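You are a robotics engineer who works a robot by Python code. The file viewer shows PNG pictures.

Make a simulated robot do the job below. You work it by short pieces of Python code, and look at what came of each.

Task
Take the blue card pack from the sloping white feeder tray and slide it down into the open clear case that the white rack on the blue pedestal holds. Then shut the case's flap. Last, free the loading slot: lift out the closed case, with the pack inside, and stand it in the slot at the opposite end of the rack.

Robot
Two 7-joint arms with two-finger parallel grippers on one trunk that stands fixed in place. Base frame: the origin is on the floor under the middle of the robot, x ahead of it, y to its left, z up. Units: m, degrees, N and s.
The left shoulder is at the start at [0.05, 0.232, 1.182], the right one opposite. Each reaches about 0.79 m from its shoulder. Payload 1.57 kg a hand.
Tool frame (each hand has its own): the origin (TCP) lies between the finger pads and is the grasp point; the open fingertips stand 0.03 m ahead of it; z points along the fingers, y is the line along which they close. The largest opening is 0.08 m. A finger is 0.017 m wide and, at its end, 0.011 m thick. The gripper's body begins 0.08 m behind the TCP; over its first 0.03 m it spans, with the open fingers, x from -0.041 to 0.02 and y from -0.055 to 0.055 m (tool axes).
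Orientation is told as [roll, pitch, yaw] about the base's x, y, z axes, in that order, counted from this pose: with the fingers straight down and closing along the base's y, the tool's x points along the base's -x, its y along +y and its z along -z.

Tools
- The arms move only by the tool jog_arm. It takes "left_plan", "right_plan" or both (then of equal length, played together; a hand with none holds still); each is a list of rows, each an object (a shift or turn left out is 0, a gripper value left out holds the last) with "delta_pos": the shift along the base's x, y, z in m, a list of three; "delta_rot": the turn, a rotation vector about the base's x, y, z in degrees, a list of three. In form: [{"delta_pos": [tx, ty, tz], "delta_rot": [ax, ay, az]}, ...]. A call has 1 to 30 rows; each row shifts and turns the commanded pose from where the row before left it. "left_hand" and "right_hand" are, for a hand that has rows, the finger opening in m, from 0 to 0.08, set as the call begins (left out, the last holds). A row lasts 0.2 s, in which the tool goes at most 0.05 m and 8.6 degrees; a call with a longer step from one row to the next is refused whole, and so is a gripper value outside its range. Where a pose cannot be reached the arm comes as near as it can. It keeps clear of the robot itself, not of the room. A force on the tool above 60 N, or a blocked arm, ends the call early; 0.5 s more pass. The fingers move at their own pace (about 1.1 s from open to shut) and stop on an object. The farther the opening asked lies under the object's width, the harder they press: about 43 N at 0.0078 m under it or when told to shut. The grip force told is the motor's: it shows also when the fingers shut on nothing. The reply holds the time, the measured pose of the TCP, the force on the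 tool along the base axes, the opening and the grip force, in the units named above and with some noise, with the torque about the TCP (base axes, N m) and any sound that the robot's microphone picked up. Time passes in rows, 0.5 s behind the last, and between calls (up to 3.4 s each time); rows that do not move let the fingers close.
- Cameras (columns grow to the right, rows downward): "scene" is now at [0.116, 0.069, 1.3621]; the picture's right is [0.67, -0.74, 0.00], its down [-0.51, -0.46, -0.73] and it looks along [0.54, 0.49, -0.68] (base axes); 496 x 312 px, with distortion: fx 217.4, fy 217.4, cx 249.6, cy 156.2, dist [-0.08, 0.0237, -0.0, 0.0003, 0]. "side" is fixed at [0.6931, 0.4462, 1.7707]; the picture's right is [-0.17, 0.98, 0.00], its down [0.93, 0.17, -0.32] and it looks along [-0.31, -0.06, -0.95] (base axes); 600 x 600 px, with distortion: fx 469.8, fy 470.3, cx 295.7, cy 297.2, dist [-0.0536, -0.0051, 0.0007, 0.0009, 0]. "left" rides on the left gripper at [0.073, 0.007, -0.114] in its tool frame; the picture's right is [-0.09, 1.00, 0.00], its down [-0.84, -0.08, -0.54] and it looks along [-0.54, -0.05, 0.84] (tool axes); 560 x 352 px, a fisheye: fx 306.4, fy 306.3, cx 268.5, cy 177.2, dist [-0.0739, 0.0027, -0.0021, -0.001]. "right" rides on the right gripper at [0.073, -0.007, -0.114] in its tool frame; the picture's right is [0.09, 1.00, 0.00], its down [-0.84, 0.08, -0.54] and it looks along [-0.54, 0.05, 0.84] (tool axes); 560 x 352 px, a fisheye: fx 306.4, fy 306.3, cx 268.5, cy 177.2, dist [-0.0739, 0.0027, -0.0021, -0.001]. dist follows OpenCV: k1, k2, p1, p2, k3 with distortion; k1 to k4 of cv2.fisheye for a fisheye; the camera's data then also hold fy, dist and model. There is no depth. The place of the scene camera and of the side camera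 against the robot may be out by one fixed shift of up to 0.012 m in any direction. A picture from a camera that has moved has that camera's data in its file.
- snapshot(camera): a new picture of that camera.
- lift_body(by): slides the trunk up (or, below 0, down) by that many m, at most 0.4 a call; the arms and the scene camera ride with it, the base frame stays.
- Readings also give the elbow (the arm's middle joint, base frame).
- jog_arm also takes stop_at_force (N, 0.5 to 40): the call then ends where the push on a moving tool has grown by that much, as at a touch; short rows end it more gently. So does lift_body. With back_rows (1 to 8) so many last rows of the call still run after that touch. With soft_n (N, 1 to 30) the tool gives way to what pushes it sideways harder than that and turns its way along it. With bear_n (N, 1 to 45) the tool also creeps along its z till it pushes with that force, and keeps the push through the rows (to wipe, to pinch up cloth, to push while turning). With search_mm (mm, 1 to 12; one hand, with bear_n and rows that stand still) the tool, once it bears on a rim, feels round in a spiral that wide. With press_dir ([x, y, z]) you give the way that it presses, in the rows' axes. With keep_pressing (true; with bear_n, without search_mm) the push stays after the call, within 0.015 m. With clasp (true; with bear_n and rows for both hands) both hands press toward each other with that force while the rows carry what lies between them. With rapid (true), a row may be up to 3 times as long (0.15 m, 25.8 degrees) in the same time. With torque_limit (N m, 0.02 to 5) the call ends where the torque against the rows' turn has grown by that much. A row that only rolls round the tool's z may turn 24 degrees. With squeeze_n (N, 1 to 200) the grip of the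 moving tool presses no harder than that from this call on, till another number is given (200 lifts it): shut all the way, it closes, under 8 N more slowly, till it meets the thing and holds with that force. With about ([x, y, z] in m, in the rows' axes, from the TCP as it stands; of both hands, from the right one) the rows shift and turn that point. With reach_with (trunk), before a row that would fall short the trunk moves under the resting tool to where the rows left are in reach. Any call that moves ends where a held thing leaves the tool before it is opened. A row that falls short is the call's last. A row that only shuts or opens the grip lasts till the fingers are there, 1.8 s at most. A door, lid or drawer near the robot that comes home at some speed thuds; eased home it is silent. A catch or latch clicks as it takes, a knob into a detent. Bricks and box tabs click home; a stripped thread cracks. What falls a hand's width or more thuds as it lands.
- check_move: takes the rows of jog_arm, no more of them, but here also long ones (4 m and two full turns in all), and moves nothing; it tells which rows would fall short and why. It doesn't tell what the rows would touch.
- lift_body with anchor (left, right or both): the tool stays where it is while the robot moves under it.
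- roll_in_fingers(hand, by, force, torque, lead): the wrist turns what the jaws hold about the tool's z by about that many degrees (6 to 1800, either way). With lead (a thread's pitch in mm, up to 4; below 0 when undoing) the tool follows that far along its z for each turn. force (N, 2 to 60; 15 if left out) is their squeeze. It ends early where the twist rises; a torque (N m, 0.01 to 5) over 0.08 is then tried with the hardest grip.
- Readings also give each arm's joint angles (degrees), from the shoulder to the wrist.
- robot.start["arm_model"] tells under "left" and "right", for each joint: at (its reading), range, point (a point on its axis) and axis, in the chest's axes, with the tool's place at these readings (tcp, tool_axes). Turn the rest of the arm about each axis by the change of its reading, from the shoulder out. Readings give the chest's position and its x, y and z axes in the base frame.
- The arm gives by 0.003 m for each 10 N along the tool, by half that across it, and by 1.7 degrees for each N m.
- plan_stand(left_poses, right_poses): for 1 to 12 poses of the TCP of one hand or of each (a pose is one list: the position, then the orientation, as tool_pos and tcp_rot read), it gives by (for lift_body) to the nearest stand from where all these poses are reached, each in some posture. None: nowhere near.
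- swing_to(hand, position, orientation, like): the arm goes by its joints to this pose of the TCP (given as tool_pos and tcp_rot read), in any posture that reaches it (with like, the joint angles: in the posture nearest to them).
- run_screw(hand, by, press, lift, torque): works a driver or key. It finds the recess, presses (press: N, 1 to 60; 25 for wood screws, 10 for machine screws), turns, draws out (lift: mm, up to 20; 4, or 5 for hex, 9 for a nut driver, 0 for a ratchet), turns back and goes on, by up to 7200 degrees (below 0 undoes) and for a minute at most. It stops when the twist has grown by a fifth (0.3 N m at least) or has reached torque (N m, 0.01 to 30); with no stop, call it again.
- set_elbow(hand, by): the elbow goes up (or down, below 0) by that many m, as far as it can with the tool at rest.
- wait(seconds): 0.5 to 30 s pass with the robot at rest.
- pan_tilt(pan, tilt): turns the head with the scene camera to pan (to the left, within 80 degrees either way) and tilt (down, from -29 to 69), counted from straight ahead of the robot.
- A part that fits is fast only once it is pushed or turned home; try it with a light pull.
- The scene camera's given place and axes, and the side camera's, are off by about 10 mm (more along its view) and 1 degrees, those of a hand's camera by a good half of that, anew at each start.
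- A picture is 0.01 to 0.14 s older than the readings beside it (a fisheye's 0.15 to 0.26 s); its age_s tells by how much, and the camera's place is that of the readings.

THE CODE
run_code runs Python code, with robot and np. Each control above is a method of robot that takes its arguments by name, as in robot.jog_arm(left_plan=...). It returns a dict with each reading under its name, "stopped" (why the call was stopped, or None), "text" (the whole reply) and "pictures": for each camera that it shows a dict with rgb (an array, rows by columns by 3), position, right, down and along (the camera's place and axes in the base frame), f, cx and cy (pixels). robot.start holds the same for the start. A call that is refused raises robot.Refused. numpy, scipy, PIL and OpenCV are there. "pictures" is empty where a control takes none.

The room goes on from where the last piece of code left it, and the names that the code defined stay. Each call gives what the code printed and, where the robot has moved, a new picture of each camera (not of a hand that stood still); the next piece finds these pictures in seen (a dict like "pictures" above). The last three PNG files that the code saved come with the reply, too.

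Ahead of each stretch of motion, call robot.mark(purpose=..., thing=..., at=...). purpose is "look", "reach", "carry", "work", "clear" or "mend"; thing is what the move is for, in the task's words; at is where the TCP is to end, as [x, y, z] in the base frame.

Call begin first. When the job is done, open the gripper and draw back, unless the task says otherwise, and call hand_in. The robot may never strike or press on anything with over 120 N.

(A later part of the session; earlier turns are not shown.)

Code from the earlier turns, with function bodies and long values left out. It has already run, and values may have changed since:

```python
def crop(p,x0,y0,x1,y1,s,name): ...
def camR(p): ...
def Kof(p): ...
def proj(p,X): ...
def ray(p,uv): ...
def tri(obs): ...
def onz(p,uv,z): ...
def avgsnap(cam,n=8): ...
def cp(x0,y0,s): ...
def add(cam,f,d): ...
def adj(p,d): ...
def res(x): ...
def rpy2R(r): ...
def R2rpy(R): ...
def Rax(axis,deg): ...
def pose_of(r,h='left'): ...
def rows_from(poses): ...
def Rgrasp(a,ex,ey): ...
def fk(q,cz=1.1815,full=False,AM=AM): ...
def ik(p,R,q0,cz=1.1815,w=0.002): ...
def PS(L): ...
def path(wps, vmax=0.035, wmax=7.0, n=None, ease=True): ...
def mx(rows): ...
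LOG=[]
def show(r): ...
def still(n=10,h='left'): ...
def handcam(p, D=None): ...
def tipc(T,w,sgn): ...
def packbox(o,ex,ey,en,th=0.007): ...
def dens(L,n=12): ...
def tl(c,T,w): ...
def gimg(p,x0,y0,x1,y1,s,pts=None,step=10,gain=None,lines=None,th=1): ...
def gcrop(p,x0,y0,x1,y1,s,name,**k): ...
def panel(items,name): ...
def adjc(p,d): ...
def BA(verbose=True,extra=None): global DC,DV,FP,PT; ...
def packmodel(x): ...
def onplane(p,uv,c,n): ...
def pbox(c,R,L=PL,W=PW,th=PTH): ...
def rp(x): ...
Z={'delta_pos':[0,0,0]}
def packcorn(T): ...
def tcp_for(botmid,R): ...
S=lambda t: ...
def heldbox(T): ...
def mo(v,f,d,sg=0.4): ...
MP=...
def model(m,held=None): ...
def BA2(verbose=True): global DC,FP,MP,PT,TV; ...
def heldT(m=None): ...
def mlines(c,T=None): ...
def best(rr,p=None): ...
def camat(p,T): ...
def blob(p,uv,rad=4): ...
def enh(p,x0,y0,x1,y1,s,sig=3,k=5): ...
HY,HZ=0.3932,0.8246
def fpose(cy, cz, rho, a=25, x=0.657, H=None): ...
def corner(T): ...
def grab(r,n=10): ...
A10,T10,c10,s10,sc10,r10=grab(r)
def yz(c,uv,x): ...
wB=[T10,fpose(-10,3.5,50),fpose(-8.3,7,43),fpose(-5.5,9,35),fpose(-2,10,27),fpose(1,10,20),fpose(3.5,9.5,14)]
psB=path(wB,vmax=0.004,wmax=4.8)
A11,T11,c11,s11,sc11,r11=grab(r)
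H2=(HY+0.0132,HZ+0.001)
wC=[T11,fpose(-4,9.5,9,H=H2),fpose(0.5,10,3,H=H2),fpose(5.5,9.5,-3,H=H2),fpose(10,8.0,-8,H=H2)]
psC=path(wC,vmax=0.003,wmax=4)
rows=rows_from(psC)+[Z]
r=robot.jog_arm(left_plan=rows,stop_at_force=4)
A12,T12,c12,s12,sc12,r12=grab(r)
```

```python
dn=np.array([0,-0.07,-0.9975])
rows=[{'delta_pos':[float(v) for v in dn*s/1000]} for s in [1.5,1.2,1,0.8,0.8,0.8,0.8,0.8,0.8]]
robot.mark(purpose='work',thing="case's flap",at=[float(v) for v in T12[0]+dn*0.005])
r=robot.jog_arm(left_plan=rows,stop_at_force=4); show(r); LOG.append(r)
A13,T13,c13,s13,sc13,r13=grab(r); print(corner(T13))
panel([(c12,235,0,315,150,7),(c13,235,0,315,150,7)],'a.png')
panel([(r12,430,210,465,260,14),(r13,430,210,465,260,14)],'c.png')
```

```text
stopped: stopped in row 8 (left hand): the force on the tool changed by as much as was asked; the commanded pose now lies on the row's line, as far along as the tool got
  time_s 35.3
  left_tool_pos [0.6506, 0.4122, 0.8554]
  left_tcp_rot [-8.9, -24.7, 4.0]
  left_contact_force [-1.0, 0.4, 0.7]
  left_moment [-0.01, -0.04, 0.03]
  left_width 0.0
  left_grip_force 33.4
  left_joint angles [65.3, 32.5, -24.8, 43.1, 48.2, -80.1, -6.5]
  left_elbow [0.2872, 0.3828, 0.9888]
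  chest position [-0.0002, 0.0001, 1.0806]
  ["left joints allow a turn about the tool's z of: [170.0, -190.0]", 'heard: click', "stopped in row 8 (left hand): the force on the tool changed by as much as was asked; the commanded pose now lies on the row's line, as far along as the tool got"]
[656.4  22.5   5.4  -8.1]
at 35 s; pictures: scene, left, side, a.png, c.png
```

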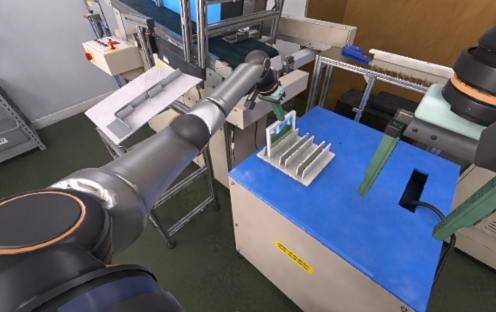

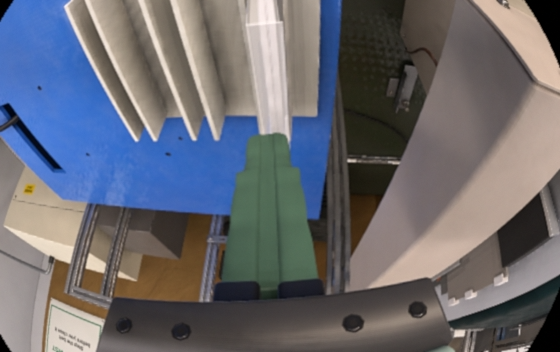

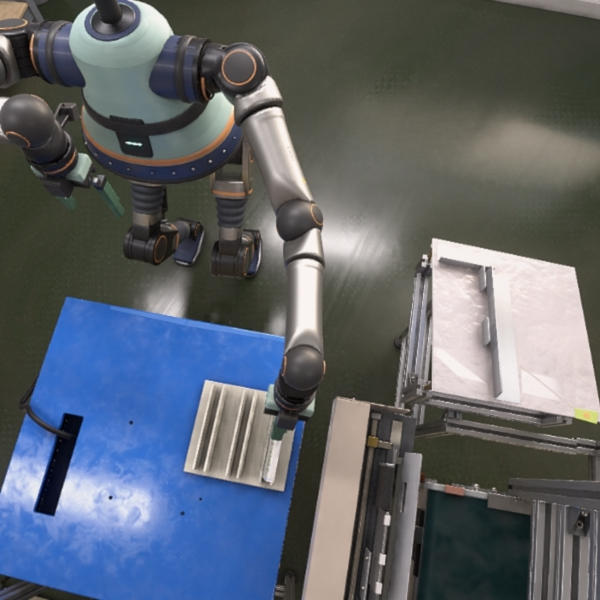

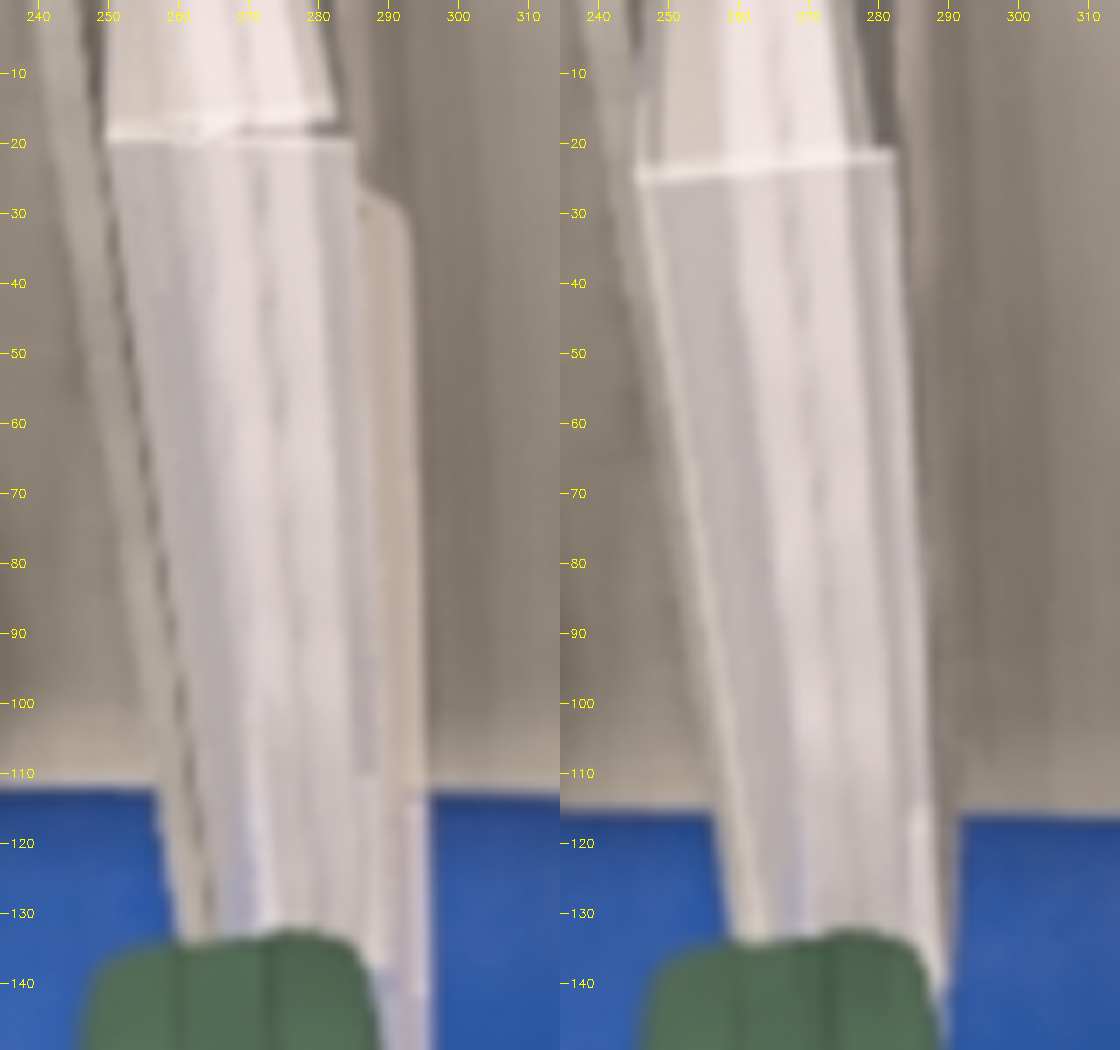

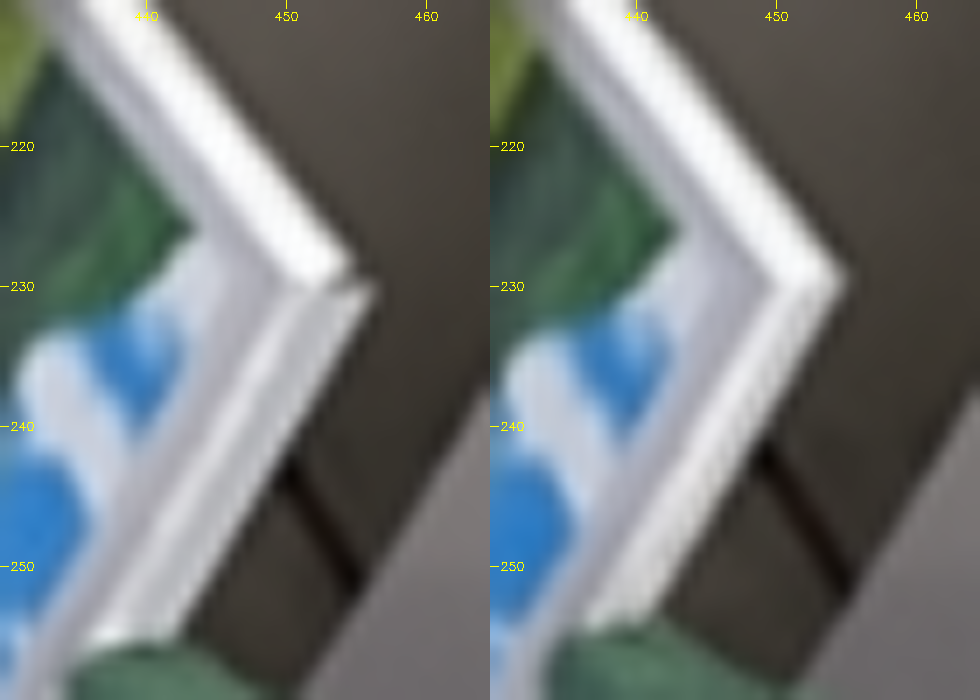

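```python
Rc_=rpy2R([0,-25,0]); Rc_=Rax([1,0,0],-4)@Rc_
pup=np.array([0.648,0.4095,0.8685])
rows=rows_from(path([T13,(T13[0]+[0,0,0.007],T13[1]),(pup,Rc_)],vmax=0.005,wmax=3,n=3))+[Z]
robot.mark(purpose='reach',thing='closed case',at=[float(v) for v in pup])
r=robot.jog_arm(left_plan=rows,left_hand=0.04); show(r); LOG.append(r)
A14,T14,c14,s14,sc14,r14=grab(r); print(T14[0])
panel([(c14,215,0,325,215,5),(c14,215,0,325,215,5,dict(lines=mlines(c14)))],'a.png')
panel([(s14,235,385,305,495,7),(s14,235,385,305,495,7,dict(lines=mlines(s14)))],'b.png')
panel([(r14,410,190,475,285,9),(sc14,255,100,315,170,10)],'c.png')
```

```text
stopped: None
  time_s 36.3
  left_tool_pos [0.6476, 0.4075, 0.8695]
  left_tcp_rot [-4.6, -24.9, 2.1]
  left_contact_force [0.2, -0.6, -0.4]
  left_moment [0.04, -0.01, 0.01]
  left_width 0.04
  left_grip_force 0.0
  left_joint angles [64.8, 33.1, -26.6, 48.6, 45.6, -82.4, -3.3]
  left_elbow [0.286, 0.3892, 0.9926]
  chest position [-0.0001, 0.0001, 1.0806]
  ["left joints allow a turn about the tool's z of: [170.0, -200.0]"]
[0.648  0.4081 0.8691]
at 36 s; pictures: scene, left, side, a.png, b.png, c.png
```

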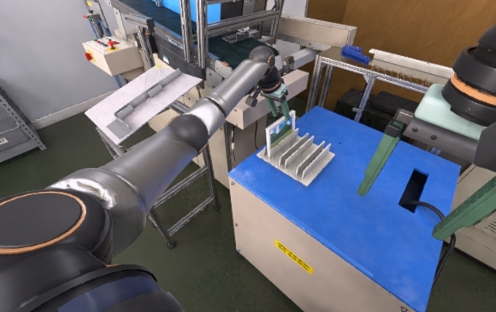

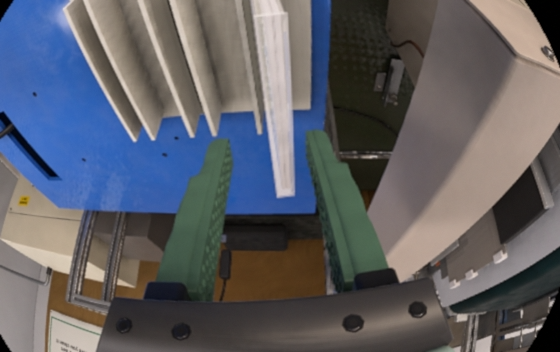

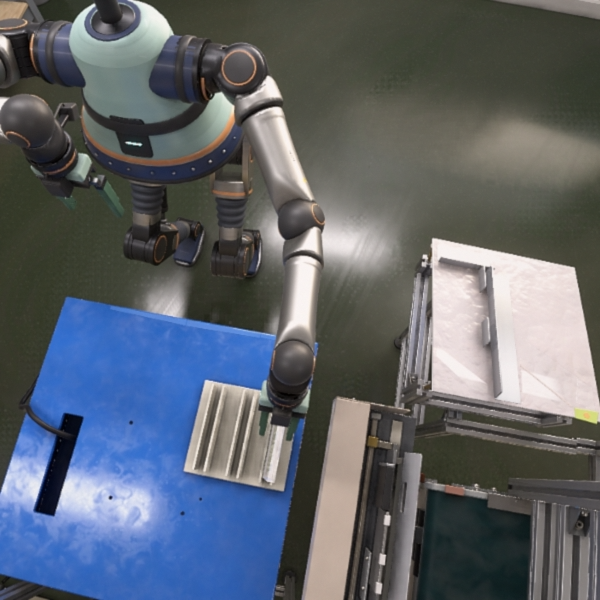

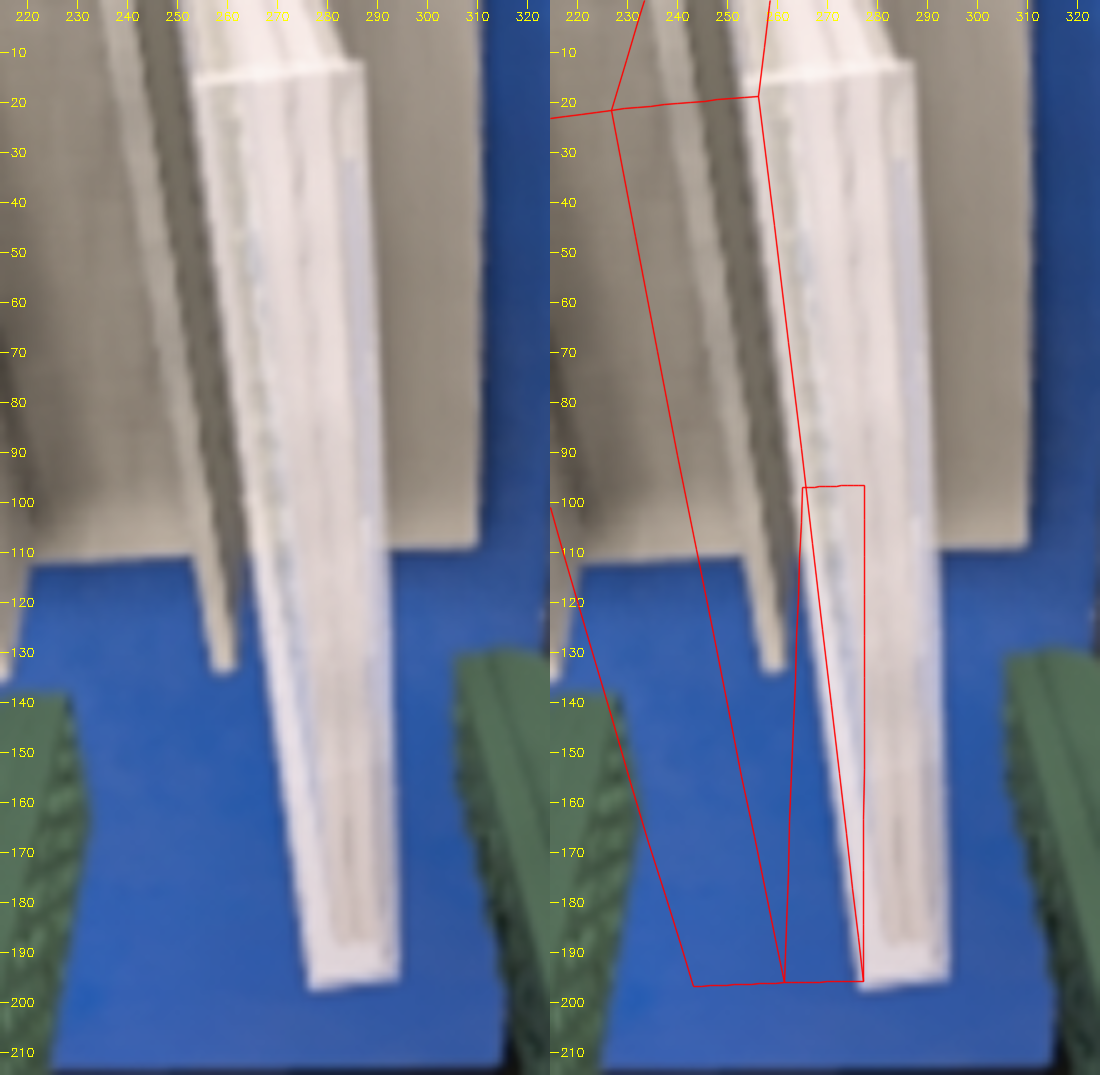

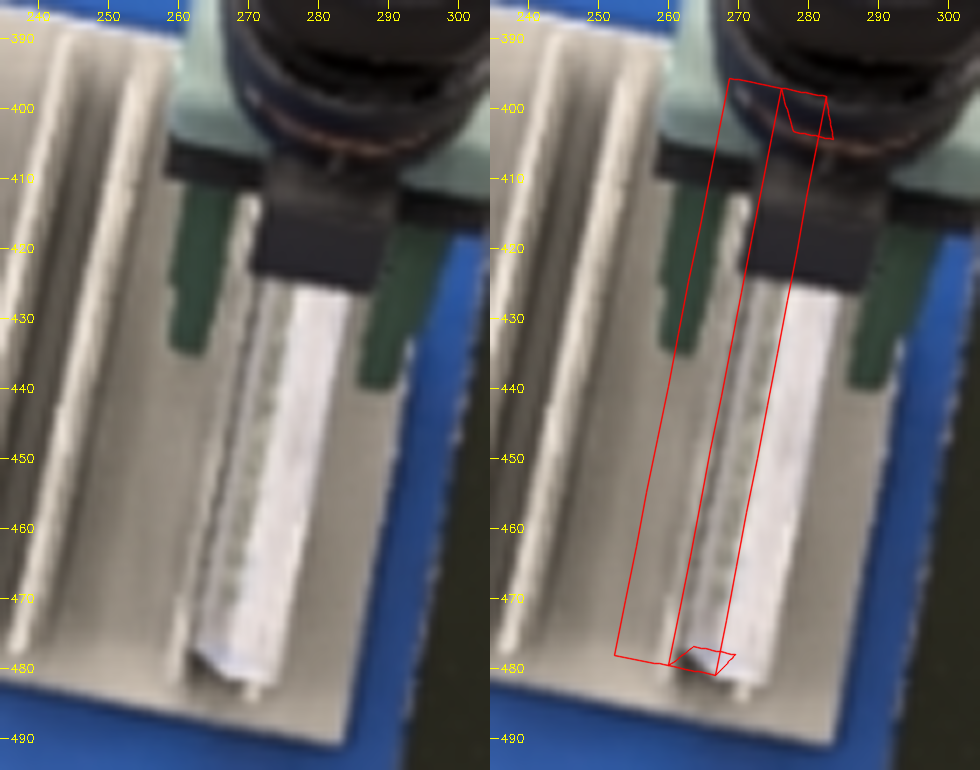

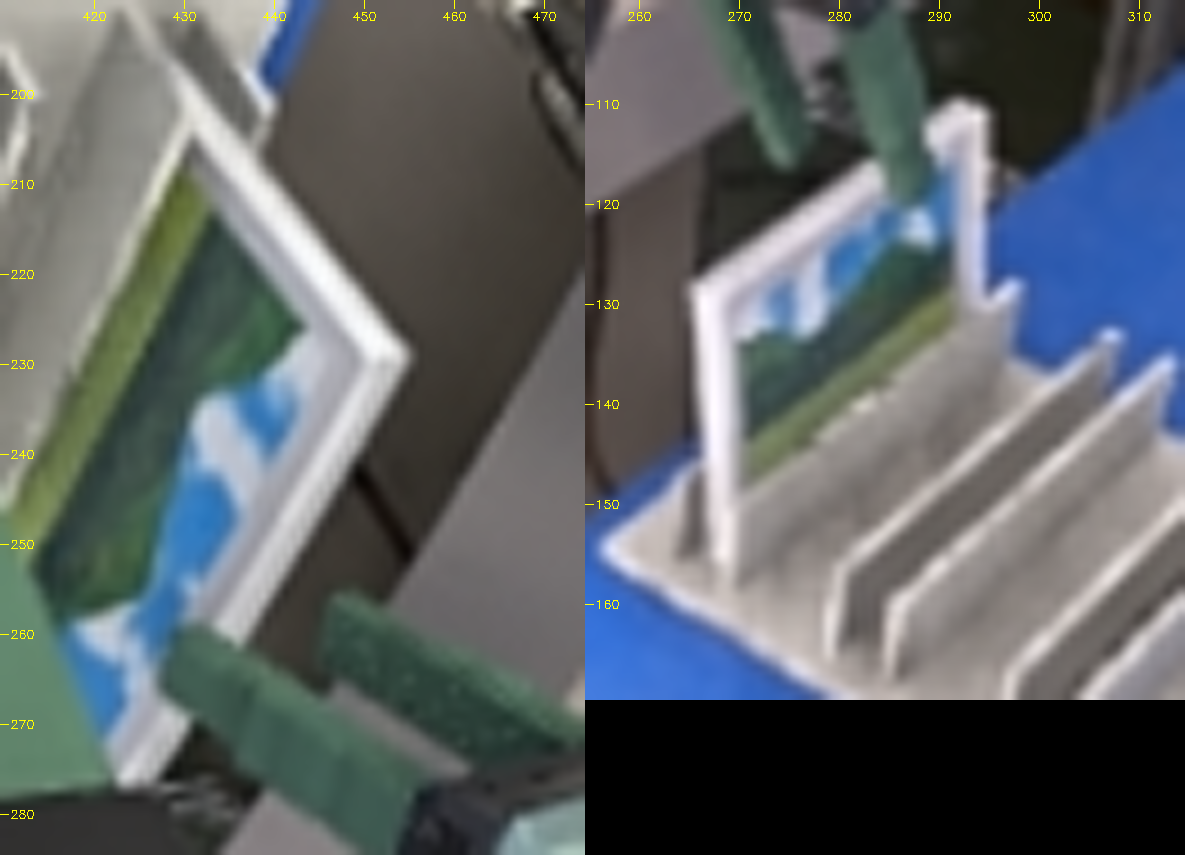

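```python
top=np.array([onz(c14,(253.5,15.5),0.8262),onz(c14,(287.5,12),0.8247),onz(c14,(276.3,197.7),0.8262),onz(c14,(294.5,195.3),0.8247)]); print(top)
print(tri([(c14,(287.5,12)),(r14,(455.2,229))]))
tc=top.mean(0); yaw=np.degrees(np.arctan2((top[2]+top[3]-top[0]-top[1])[1],(top[2]+top[3]-top[0]-top[1])[0])); print(tc,yaw)
print(onplane(c14,(265.3,97.5),np.array([0,0,0.7073]),np.array([0,0,1.])))
lean=-6.0
Rl=Rax([1,0,0],lean); Rgc=Rl@rpy2R([0,-25,0])
tipc_=np.array([0.669,tc[1],tc[2]])+Rl@[0,0,-0.028]
pgc=tipc_-0.0293*Rgc[:,2]; print(pgc)
rows=rows_from(path([T14,(pgc+Rl@[0,0,0.02],Rgc),(pgc,Rgc)],vmax=0.012,wmax=3)); print(mx(rows))
print(robot.check_move(left_plan=rows+[{'delta_pos':[0,0,0.07],'delta_rot':[6,0,0]},{'delta_pos':[0,-0.15,0]},{'delta_pos':[0,0,-0.07]}])['text'])
```

```text
[[0.5879 0.4056 0.8262]
 [0.5878 0.4201 0.8247]
 [0.7489 0.4055 0.8262]
 [0.7483 0.4205 0.8247]]
(array([0.5884, 0.4198, 0.8257]), [array([-0.6,  2.1]), array([ 0.2, -0.5])])
[0.6683 0.4129 0.8255] 0.03519248763179577
[0.7481 0.3934 0.7073]
[0.6566 0.4128 0.824 ]
(6, np.float64(0.0111), np.float64(0.79))
every row is in reach
at 36 s; pictures: scene, side
```

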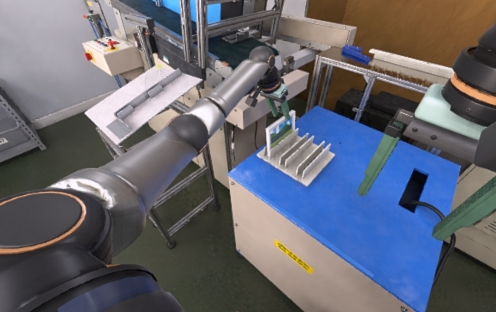

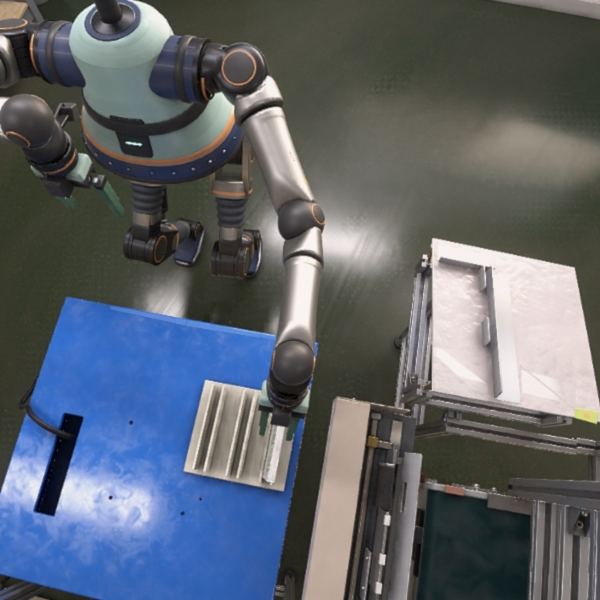

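```python
lean=-5.3
Rl=Rax([1,0,0],lean); Rgc=Rl@rpy2R([0,-25,0])
tipc_=np.array([0.669,tc[1]-0.0012,tc[2]])+Rl@[0,0,-0.028]
pgc=tipc_-0.0293*Rgc[:,2]
rows=rows_from(path([T14,(pgc+Rl@[0,0,0.02],Rgc),(pgc,Rgc)],vmax=0.012,wmax=3))
robot.mark(purpose='reach',thing='closed case',at=[float(v) for v in pgc])
r=robot.jog_arm(left_plan=rows,left_hand=0.03); show(r); LOG.append(r)
assert r['stopped'] is None and np.linalg.norm(r['left_contact_force'])<2.5 and np.linalg.norm(np.array(r['left_tool_pos'])-pgc)<0.003
r=robot.jog_arm(left_plan=[Z],left_hand=0.0,squeeze_n=12); show(r); LOG.append(r)
A15,T15,c15,s15,sc15,r15=grab(r); print(T15[0],pgc)
panel([(c15,215,0,325,260,4)],'a.png')
panel([(r15,410,190,475,285,9),(sc15,255,100,315,170,10)],'c.png')
```

```text
stopped: None
  time_s 38.0
  left_tool_pos [0.6574, 0.4121, 0.8226]
  left_tcp_rot [-5.6, -25.0, 2.2]
  left_contact_force [0.1, 0.4, 0.1]
  left_moment [0.0, 0.02, -0.02]
  left_width 0.0303
  left_grip_force 0.1
  left_joint angles [63.7, 30.6, -26.2, 39.8, 45.8, -75.0, -8.1]
  left_elbow [0.2891, 0.373, 0.9857]
  chest position [-0.0001, 0.0001, 1.0806]
  ["left joints allow a turn about the tool's z of: [170.0, -190.0]"]
stopped: None
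  time_s 39.3
  left_tool_pos [0.6572, 0.4111, 0.8236]
  left_tcp_rot [-5.8, -25.0, 2.2]
  left_contact_force [-1.2, -1.1, -0.4]
  left_moment [-0.11, 0.02, 0.01]
  left_width 0.0147
  left_grip_force 8.6
  left_joint angles [63.8, 30.5, -26.1, 39.7, 45.9, -75.0, -8.2]
  left_elbow [0.2891, 0.3734, 0.9811]
  chest position [-0.0001, -0.0, 1.0806]
  ["left joints allow a turn about the tool's z of: [170.0, -190.0]"]
[0.6576 0.4112 0.8231] [0.6566 0.4116 0.824 ]
at 39 s; pictures: scene, left, side, a.png, c.png
```

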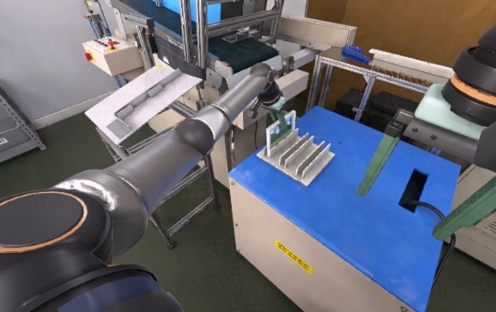

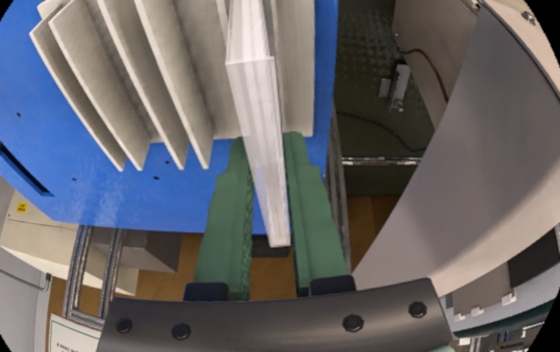

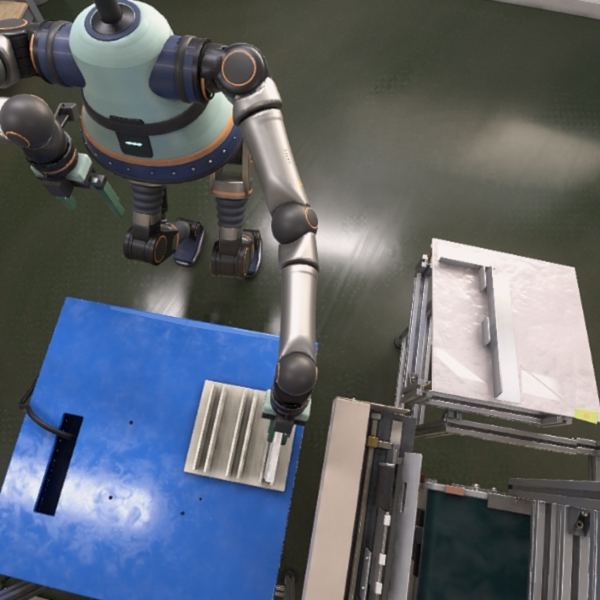

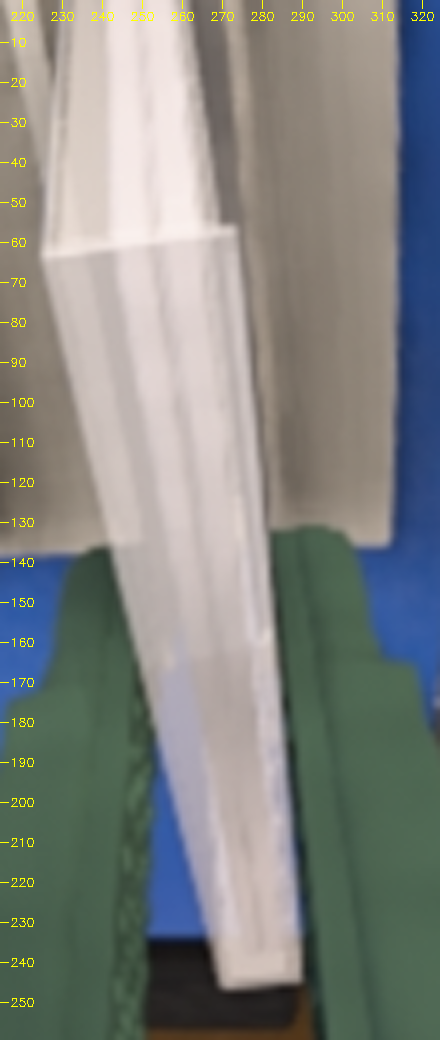

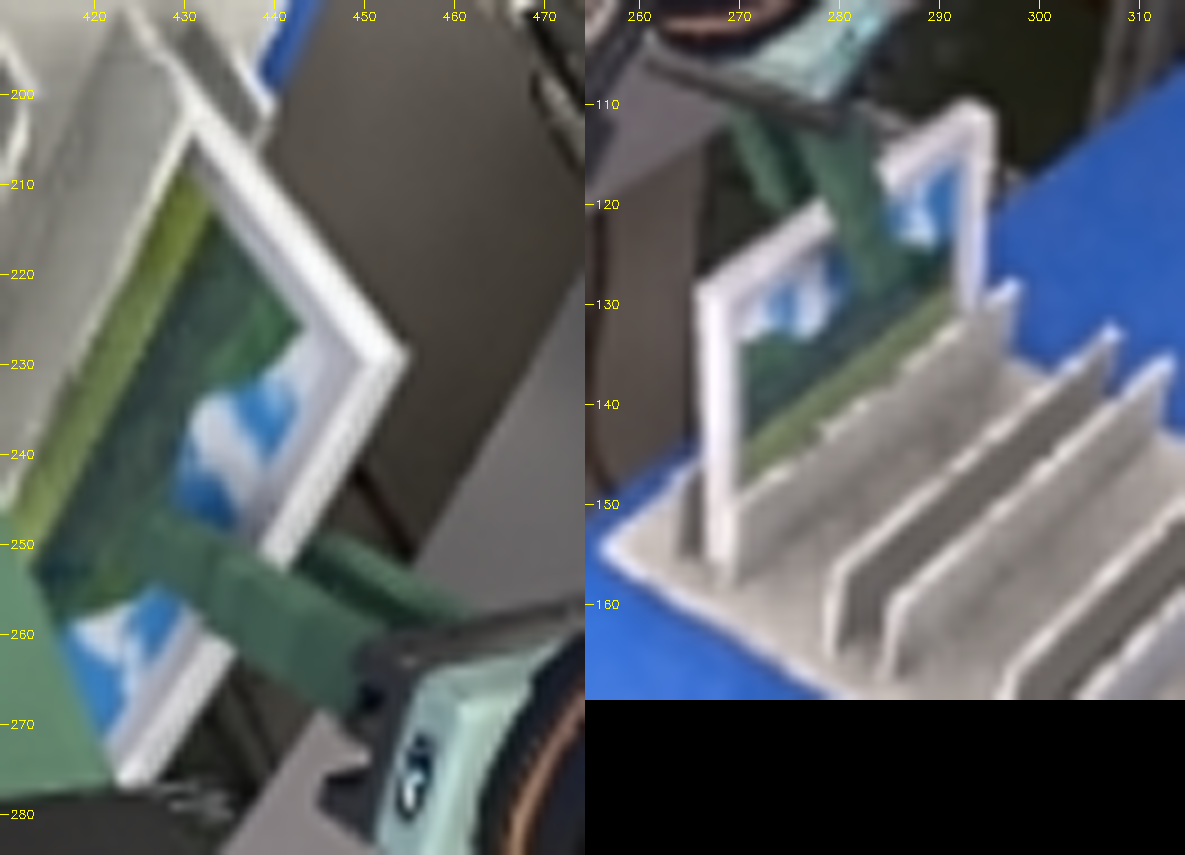

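```python
Rup=rpy2R([0,-25,0])
# bottom middle of the case in the tool frame, lying along the -y pad
Rl15=T15[1]@Rup.T
B0=np.array([0.6683,0.400,0.7062]); bt=T15[1].T@(B0-T15[0]); print('bottom in tool',bt)
bt[1]=-0.0008
def cpose(b,roll=0):
    R=Rax([1,0,0],roll+1e-9)@Rup; return np.array(b)-R@bt,R
ys=MP['ry']-MP['pitch']; zf=MP['rzt']; xc=MP['rx']; print(ys,zf,xc)
wD=[T15,cpose([0.6683,0.3998,0.716],-1.5),cpose([0.6683,0.3998,0.735]),cpose([0.6683,0.3995,0.758]),cpose([0.6685,0.388,0.773]),cpose([0.669,0.33,0.779]),cpose([xc,0.275,0.772]),cpose([xc,ys,zf+0.009])]
psD=path(wD,vmax=0.016,wmax=2)
for T in psD: print(T[0]+T[1]@bt,R2rpy(T[1]).round(1))
rows=rows_from(psD)+[Z]; print(mx(rows[:-1]),robot.check_move(left_plan=rows+[{'delta_pos':[0,0,-0.055]}])['text'])
robot.mark(purpose='carry',thing='closed case',at=[float(v) for v in cpose([xc,ys,0.706])[0]])
r=robot.jog_arm(left_plan=rows); show(r); LOG.append(r)
A16,T16,c16,s16,sc16,r16=grab(r); print(T16[0]+T16[1]@bt)
def casebox(T):
    B=T[0]+T[1]@bt; R=T[1]@Rup.T
    return [[B+R@[a*0.079,s*0.0065,z] for a,z in((-1,0),(1,0),(1,0.119),(-1,0.119),(-1,0))] for s in(1,-1)]
def finl():
    M=model(MP,{'x':T16}); return [[M['f%dNb'%i],M['f%dNt'%i],M['f%dFt'%i]] for i in (1,2)]
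LL=lambda c,T:dict(lines=[proj(c,dens(L)) for L in casebox(T)+finl()])
panel([(c16,205,0,325,260,4),(c16,205,0,325,260,4,LL(c16,T16))],'a.png')
panel([(s16,165,370,250,485,7),(s16,165,370,250,485,7,LL(s16,T16))],'b.png')
panel([(r16,350,180,440,280,6),(sc16,285,105,350,190,8,LL(sc16,T16))],'c.png')
```

```text
bottom in tool [ 0.0401 -0.0004  0.1109]
0.2604163537357288 0.750274560367653 0.6694471706427
[0.6683 0.3996 0.7062] [ -5.8 -25.    2.2]
[0.6683 0.3994 0.7065] [ -5.1 -25.    1.9]
[0.6683 0.3993 0.7096] [ -3.5 -25.    1.4]
[0.6683 0.3998 0.7166] [ -1.6 -25.    0.7]
[0.6683 0.3995 0.7313] [ -0.3 -25.    0.1]
[0.6683 0.3997 0.7466] [  0. -25.  -0.]
[0.6683 0.399  0.7608] [  0. -25.  -0.]
[0.6685 0.3889 0.7727] [  0. -25.  -0.]
[0.6686 0.3766 0.7755] [  0. -25.  -0.]
[0.6688 0.3618 0.7774] [  0. -25.  -0.]
[0.6689 0.3459 0.7786] [  0. -25.  -0.]
[0.669  0.3304 0.779 ] [  0. -25.  -0.]
[0.6691 0.3154 0.7785] [  0. -25.  -0.]
[0.6693 0.3    0.777 ] [  0. -25.  -0.]
[0.6694 0.2854 0.7745] [  0. -25.  -0.]
[0.6694 0.2724 0.7709] [  0. -25.  -0.]
[0.6694 0.2641 0.7635] [  0. -25.  -0.]
[0.6694 0.2604 0.7593] [  0. -25.  -0.]
(17, np.float64(0.0159), np.float64(1.79)) every row is in reach
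stopped: None
  time_s 43.0
  left_tool_pos [0.6579, 0.2626, 0.8764]
  left_tcp_rot [-0.1, -24.8, -0.1]
  left_contact_force [0.3, -0.4, -2.2]
  left_moment [0.01, 0.01, 0.02]
  left_width 0.0146
  left_grip_force 7.9
  left_joint angles [63.9, 20.8, -32.7, 60.3, 35.0, -88.4, 15.2]
  left_elbow [0.3094, 0.3289, 0.9732]
  chest position [-0.0, 0.0001, 1.0806]
  ["left joints allow a turn about the tool's z of: [200.0, -190.0]"]
[0.6682 0.2621 0.759 ]
at 43 s; pictures: scene, left, side, a.png, b.png, c.png
```

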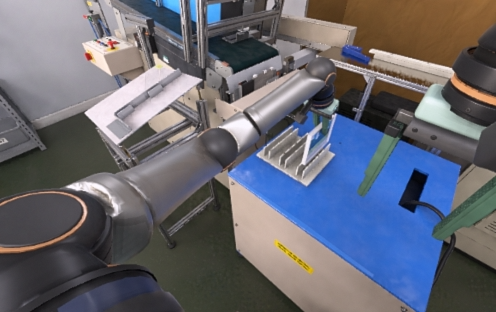

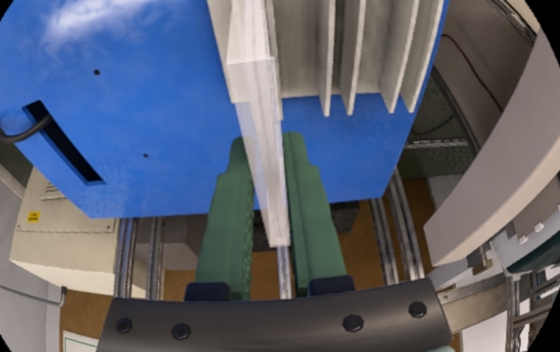

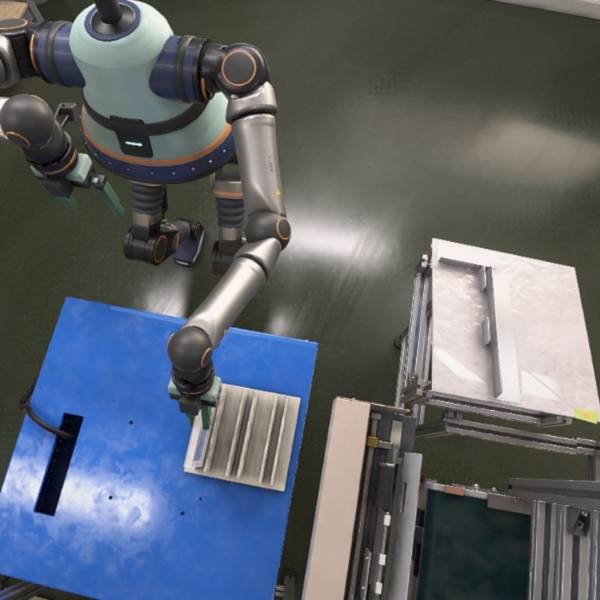

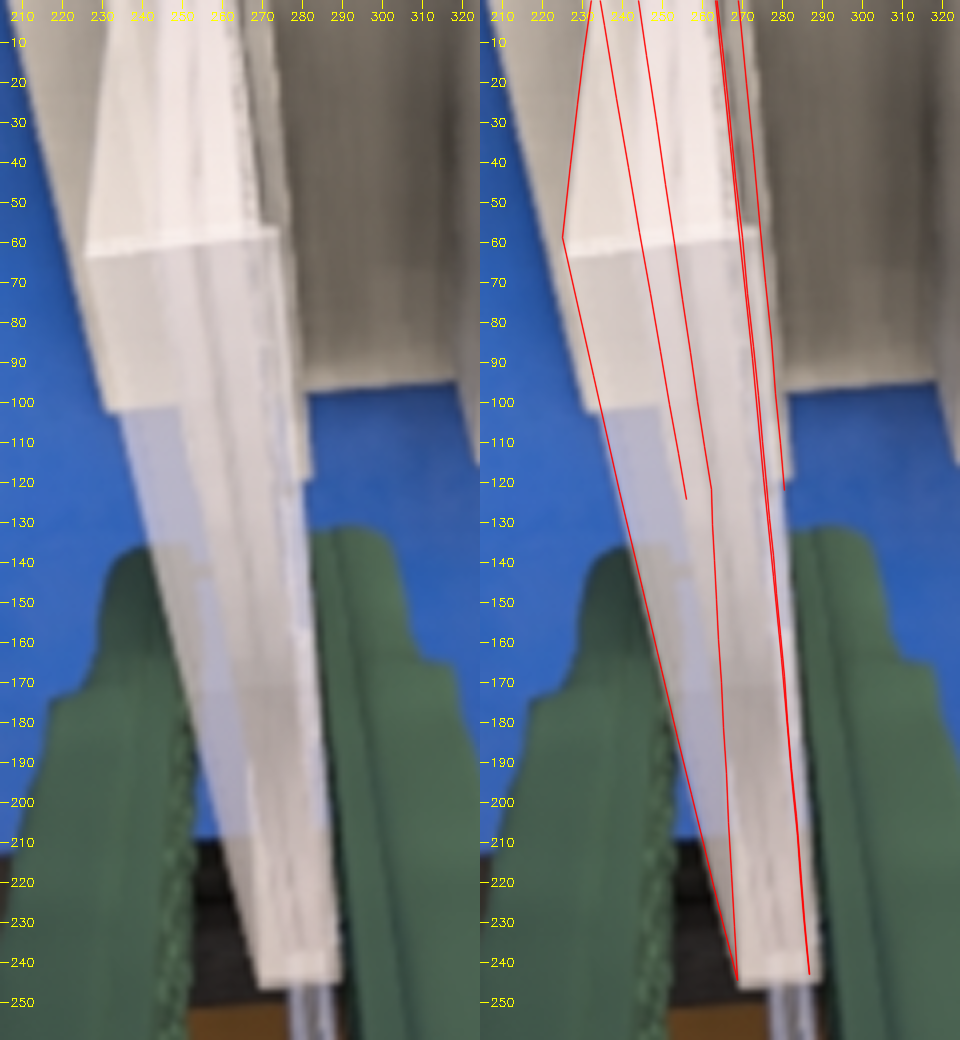

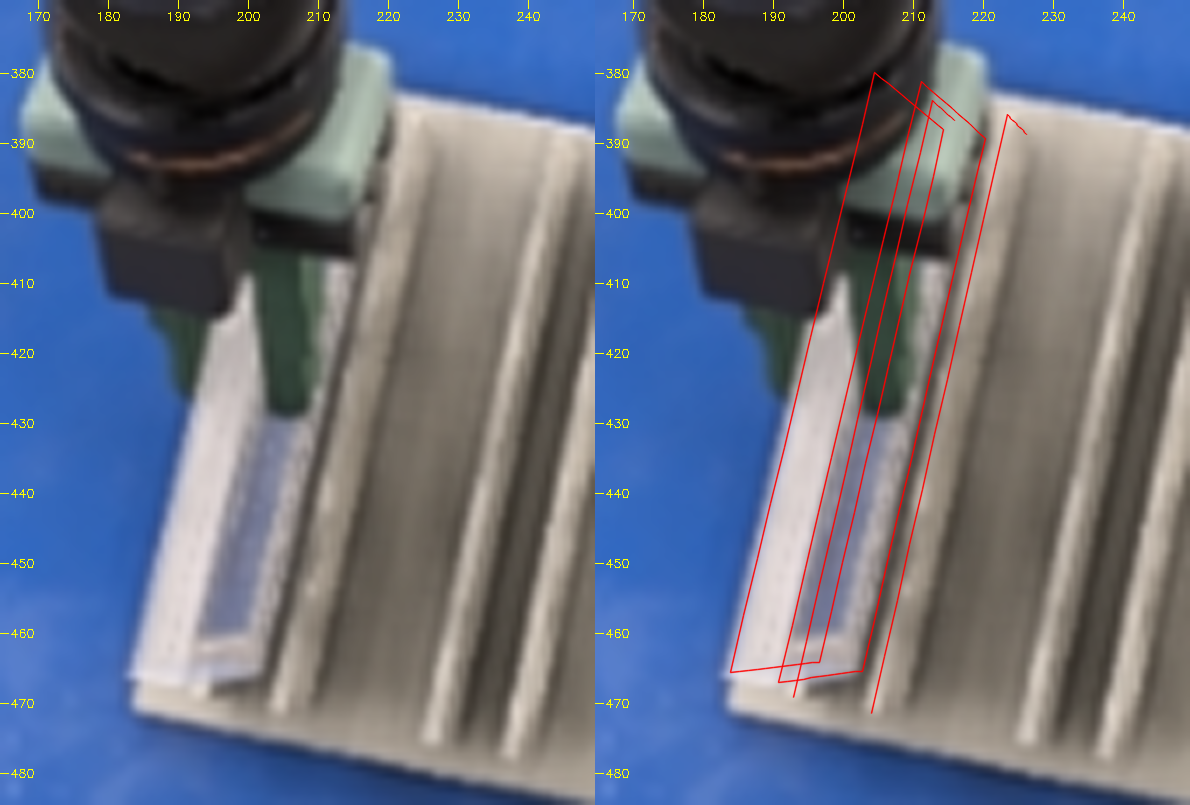

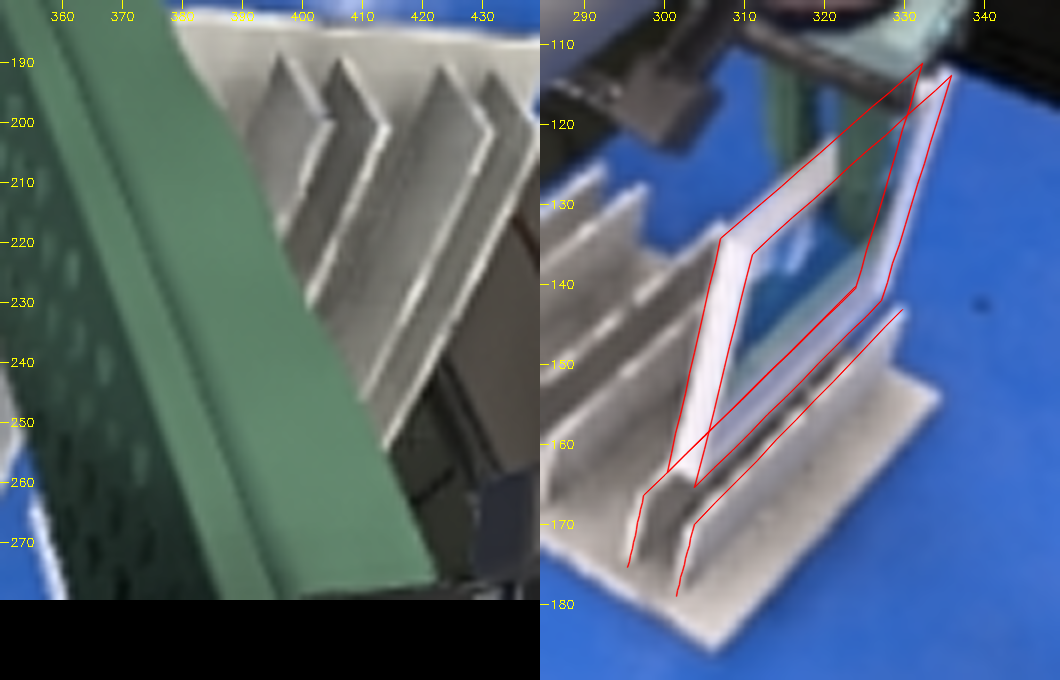

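```python
steps=[3,3,3,3,5,5,5,5,5,5,4,2.5,1.5,1,1,1,1,1,1]
rows=[{'delta_pos':[0,0,-s/1000]} for s in steps]; rows[0]['delta_pos'][:2]=[0.0005,-0.001]; print(sum(steps))
r=robot.jog_arm(left_plan=rows,stop_at_force=3.0); show(r); LOG.append(r)
A17,T17,c17,s17,sc17,r17=grab(r); print(T17[0]+T17[1]@bt)
panel([(c17,205,0,325,260,4),(c17,205,0,325,260,4,LL(c17,T17))],'a.png')
panel([(s17,165,370,250,485,7),(s17,165,370,250,485,7,LL(s17,T17))],'b.png')
panel([(sc17,280,115,350,195,8),(sc17,280,115,350,195,8,LL(sc17,T17))],'c.png')
```

```text
56.0
stopped: stopped in row 19 (left hand): the force on the tool changed by as much as was asked; the commanded pose now lies on the row's line, as far along as the tool got
  time_s 47.6
  left_tool_pos [0.6574, 0.2625, 0.8235]
  left_tcp_rot [-0.1, -24.9, -0.1]
  left_contact_force [-0.3, -1.2, 0.8]
  left_moment [0.02, -0.07, 0.0]
  left_width 0.0146
  left_grip_force 8.2
  left_joint angles [59.4, 20.7, -34.7, 58.1, 34.8, -81.1, 15.5]
  left_elbow [0.2993, 0.325, 0.9512]
  chest position [-0.0001, 0.0001, 1.0812]
  ["left joints allow a turn about the tool's z of: [200.0, -190.0]", "stopped in row 19 (left hand): the force on the tool changed by as much as was asked; the commanded pose now lies on the row's line, as far along as the tool got"]
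[0.6689 0.2604 0.7057]
at 48 s; pictures: scene, left, side, a.png, b.png, c.png
```

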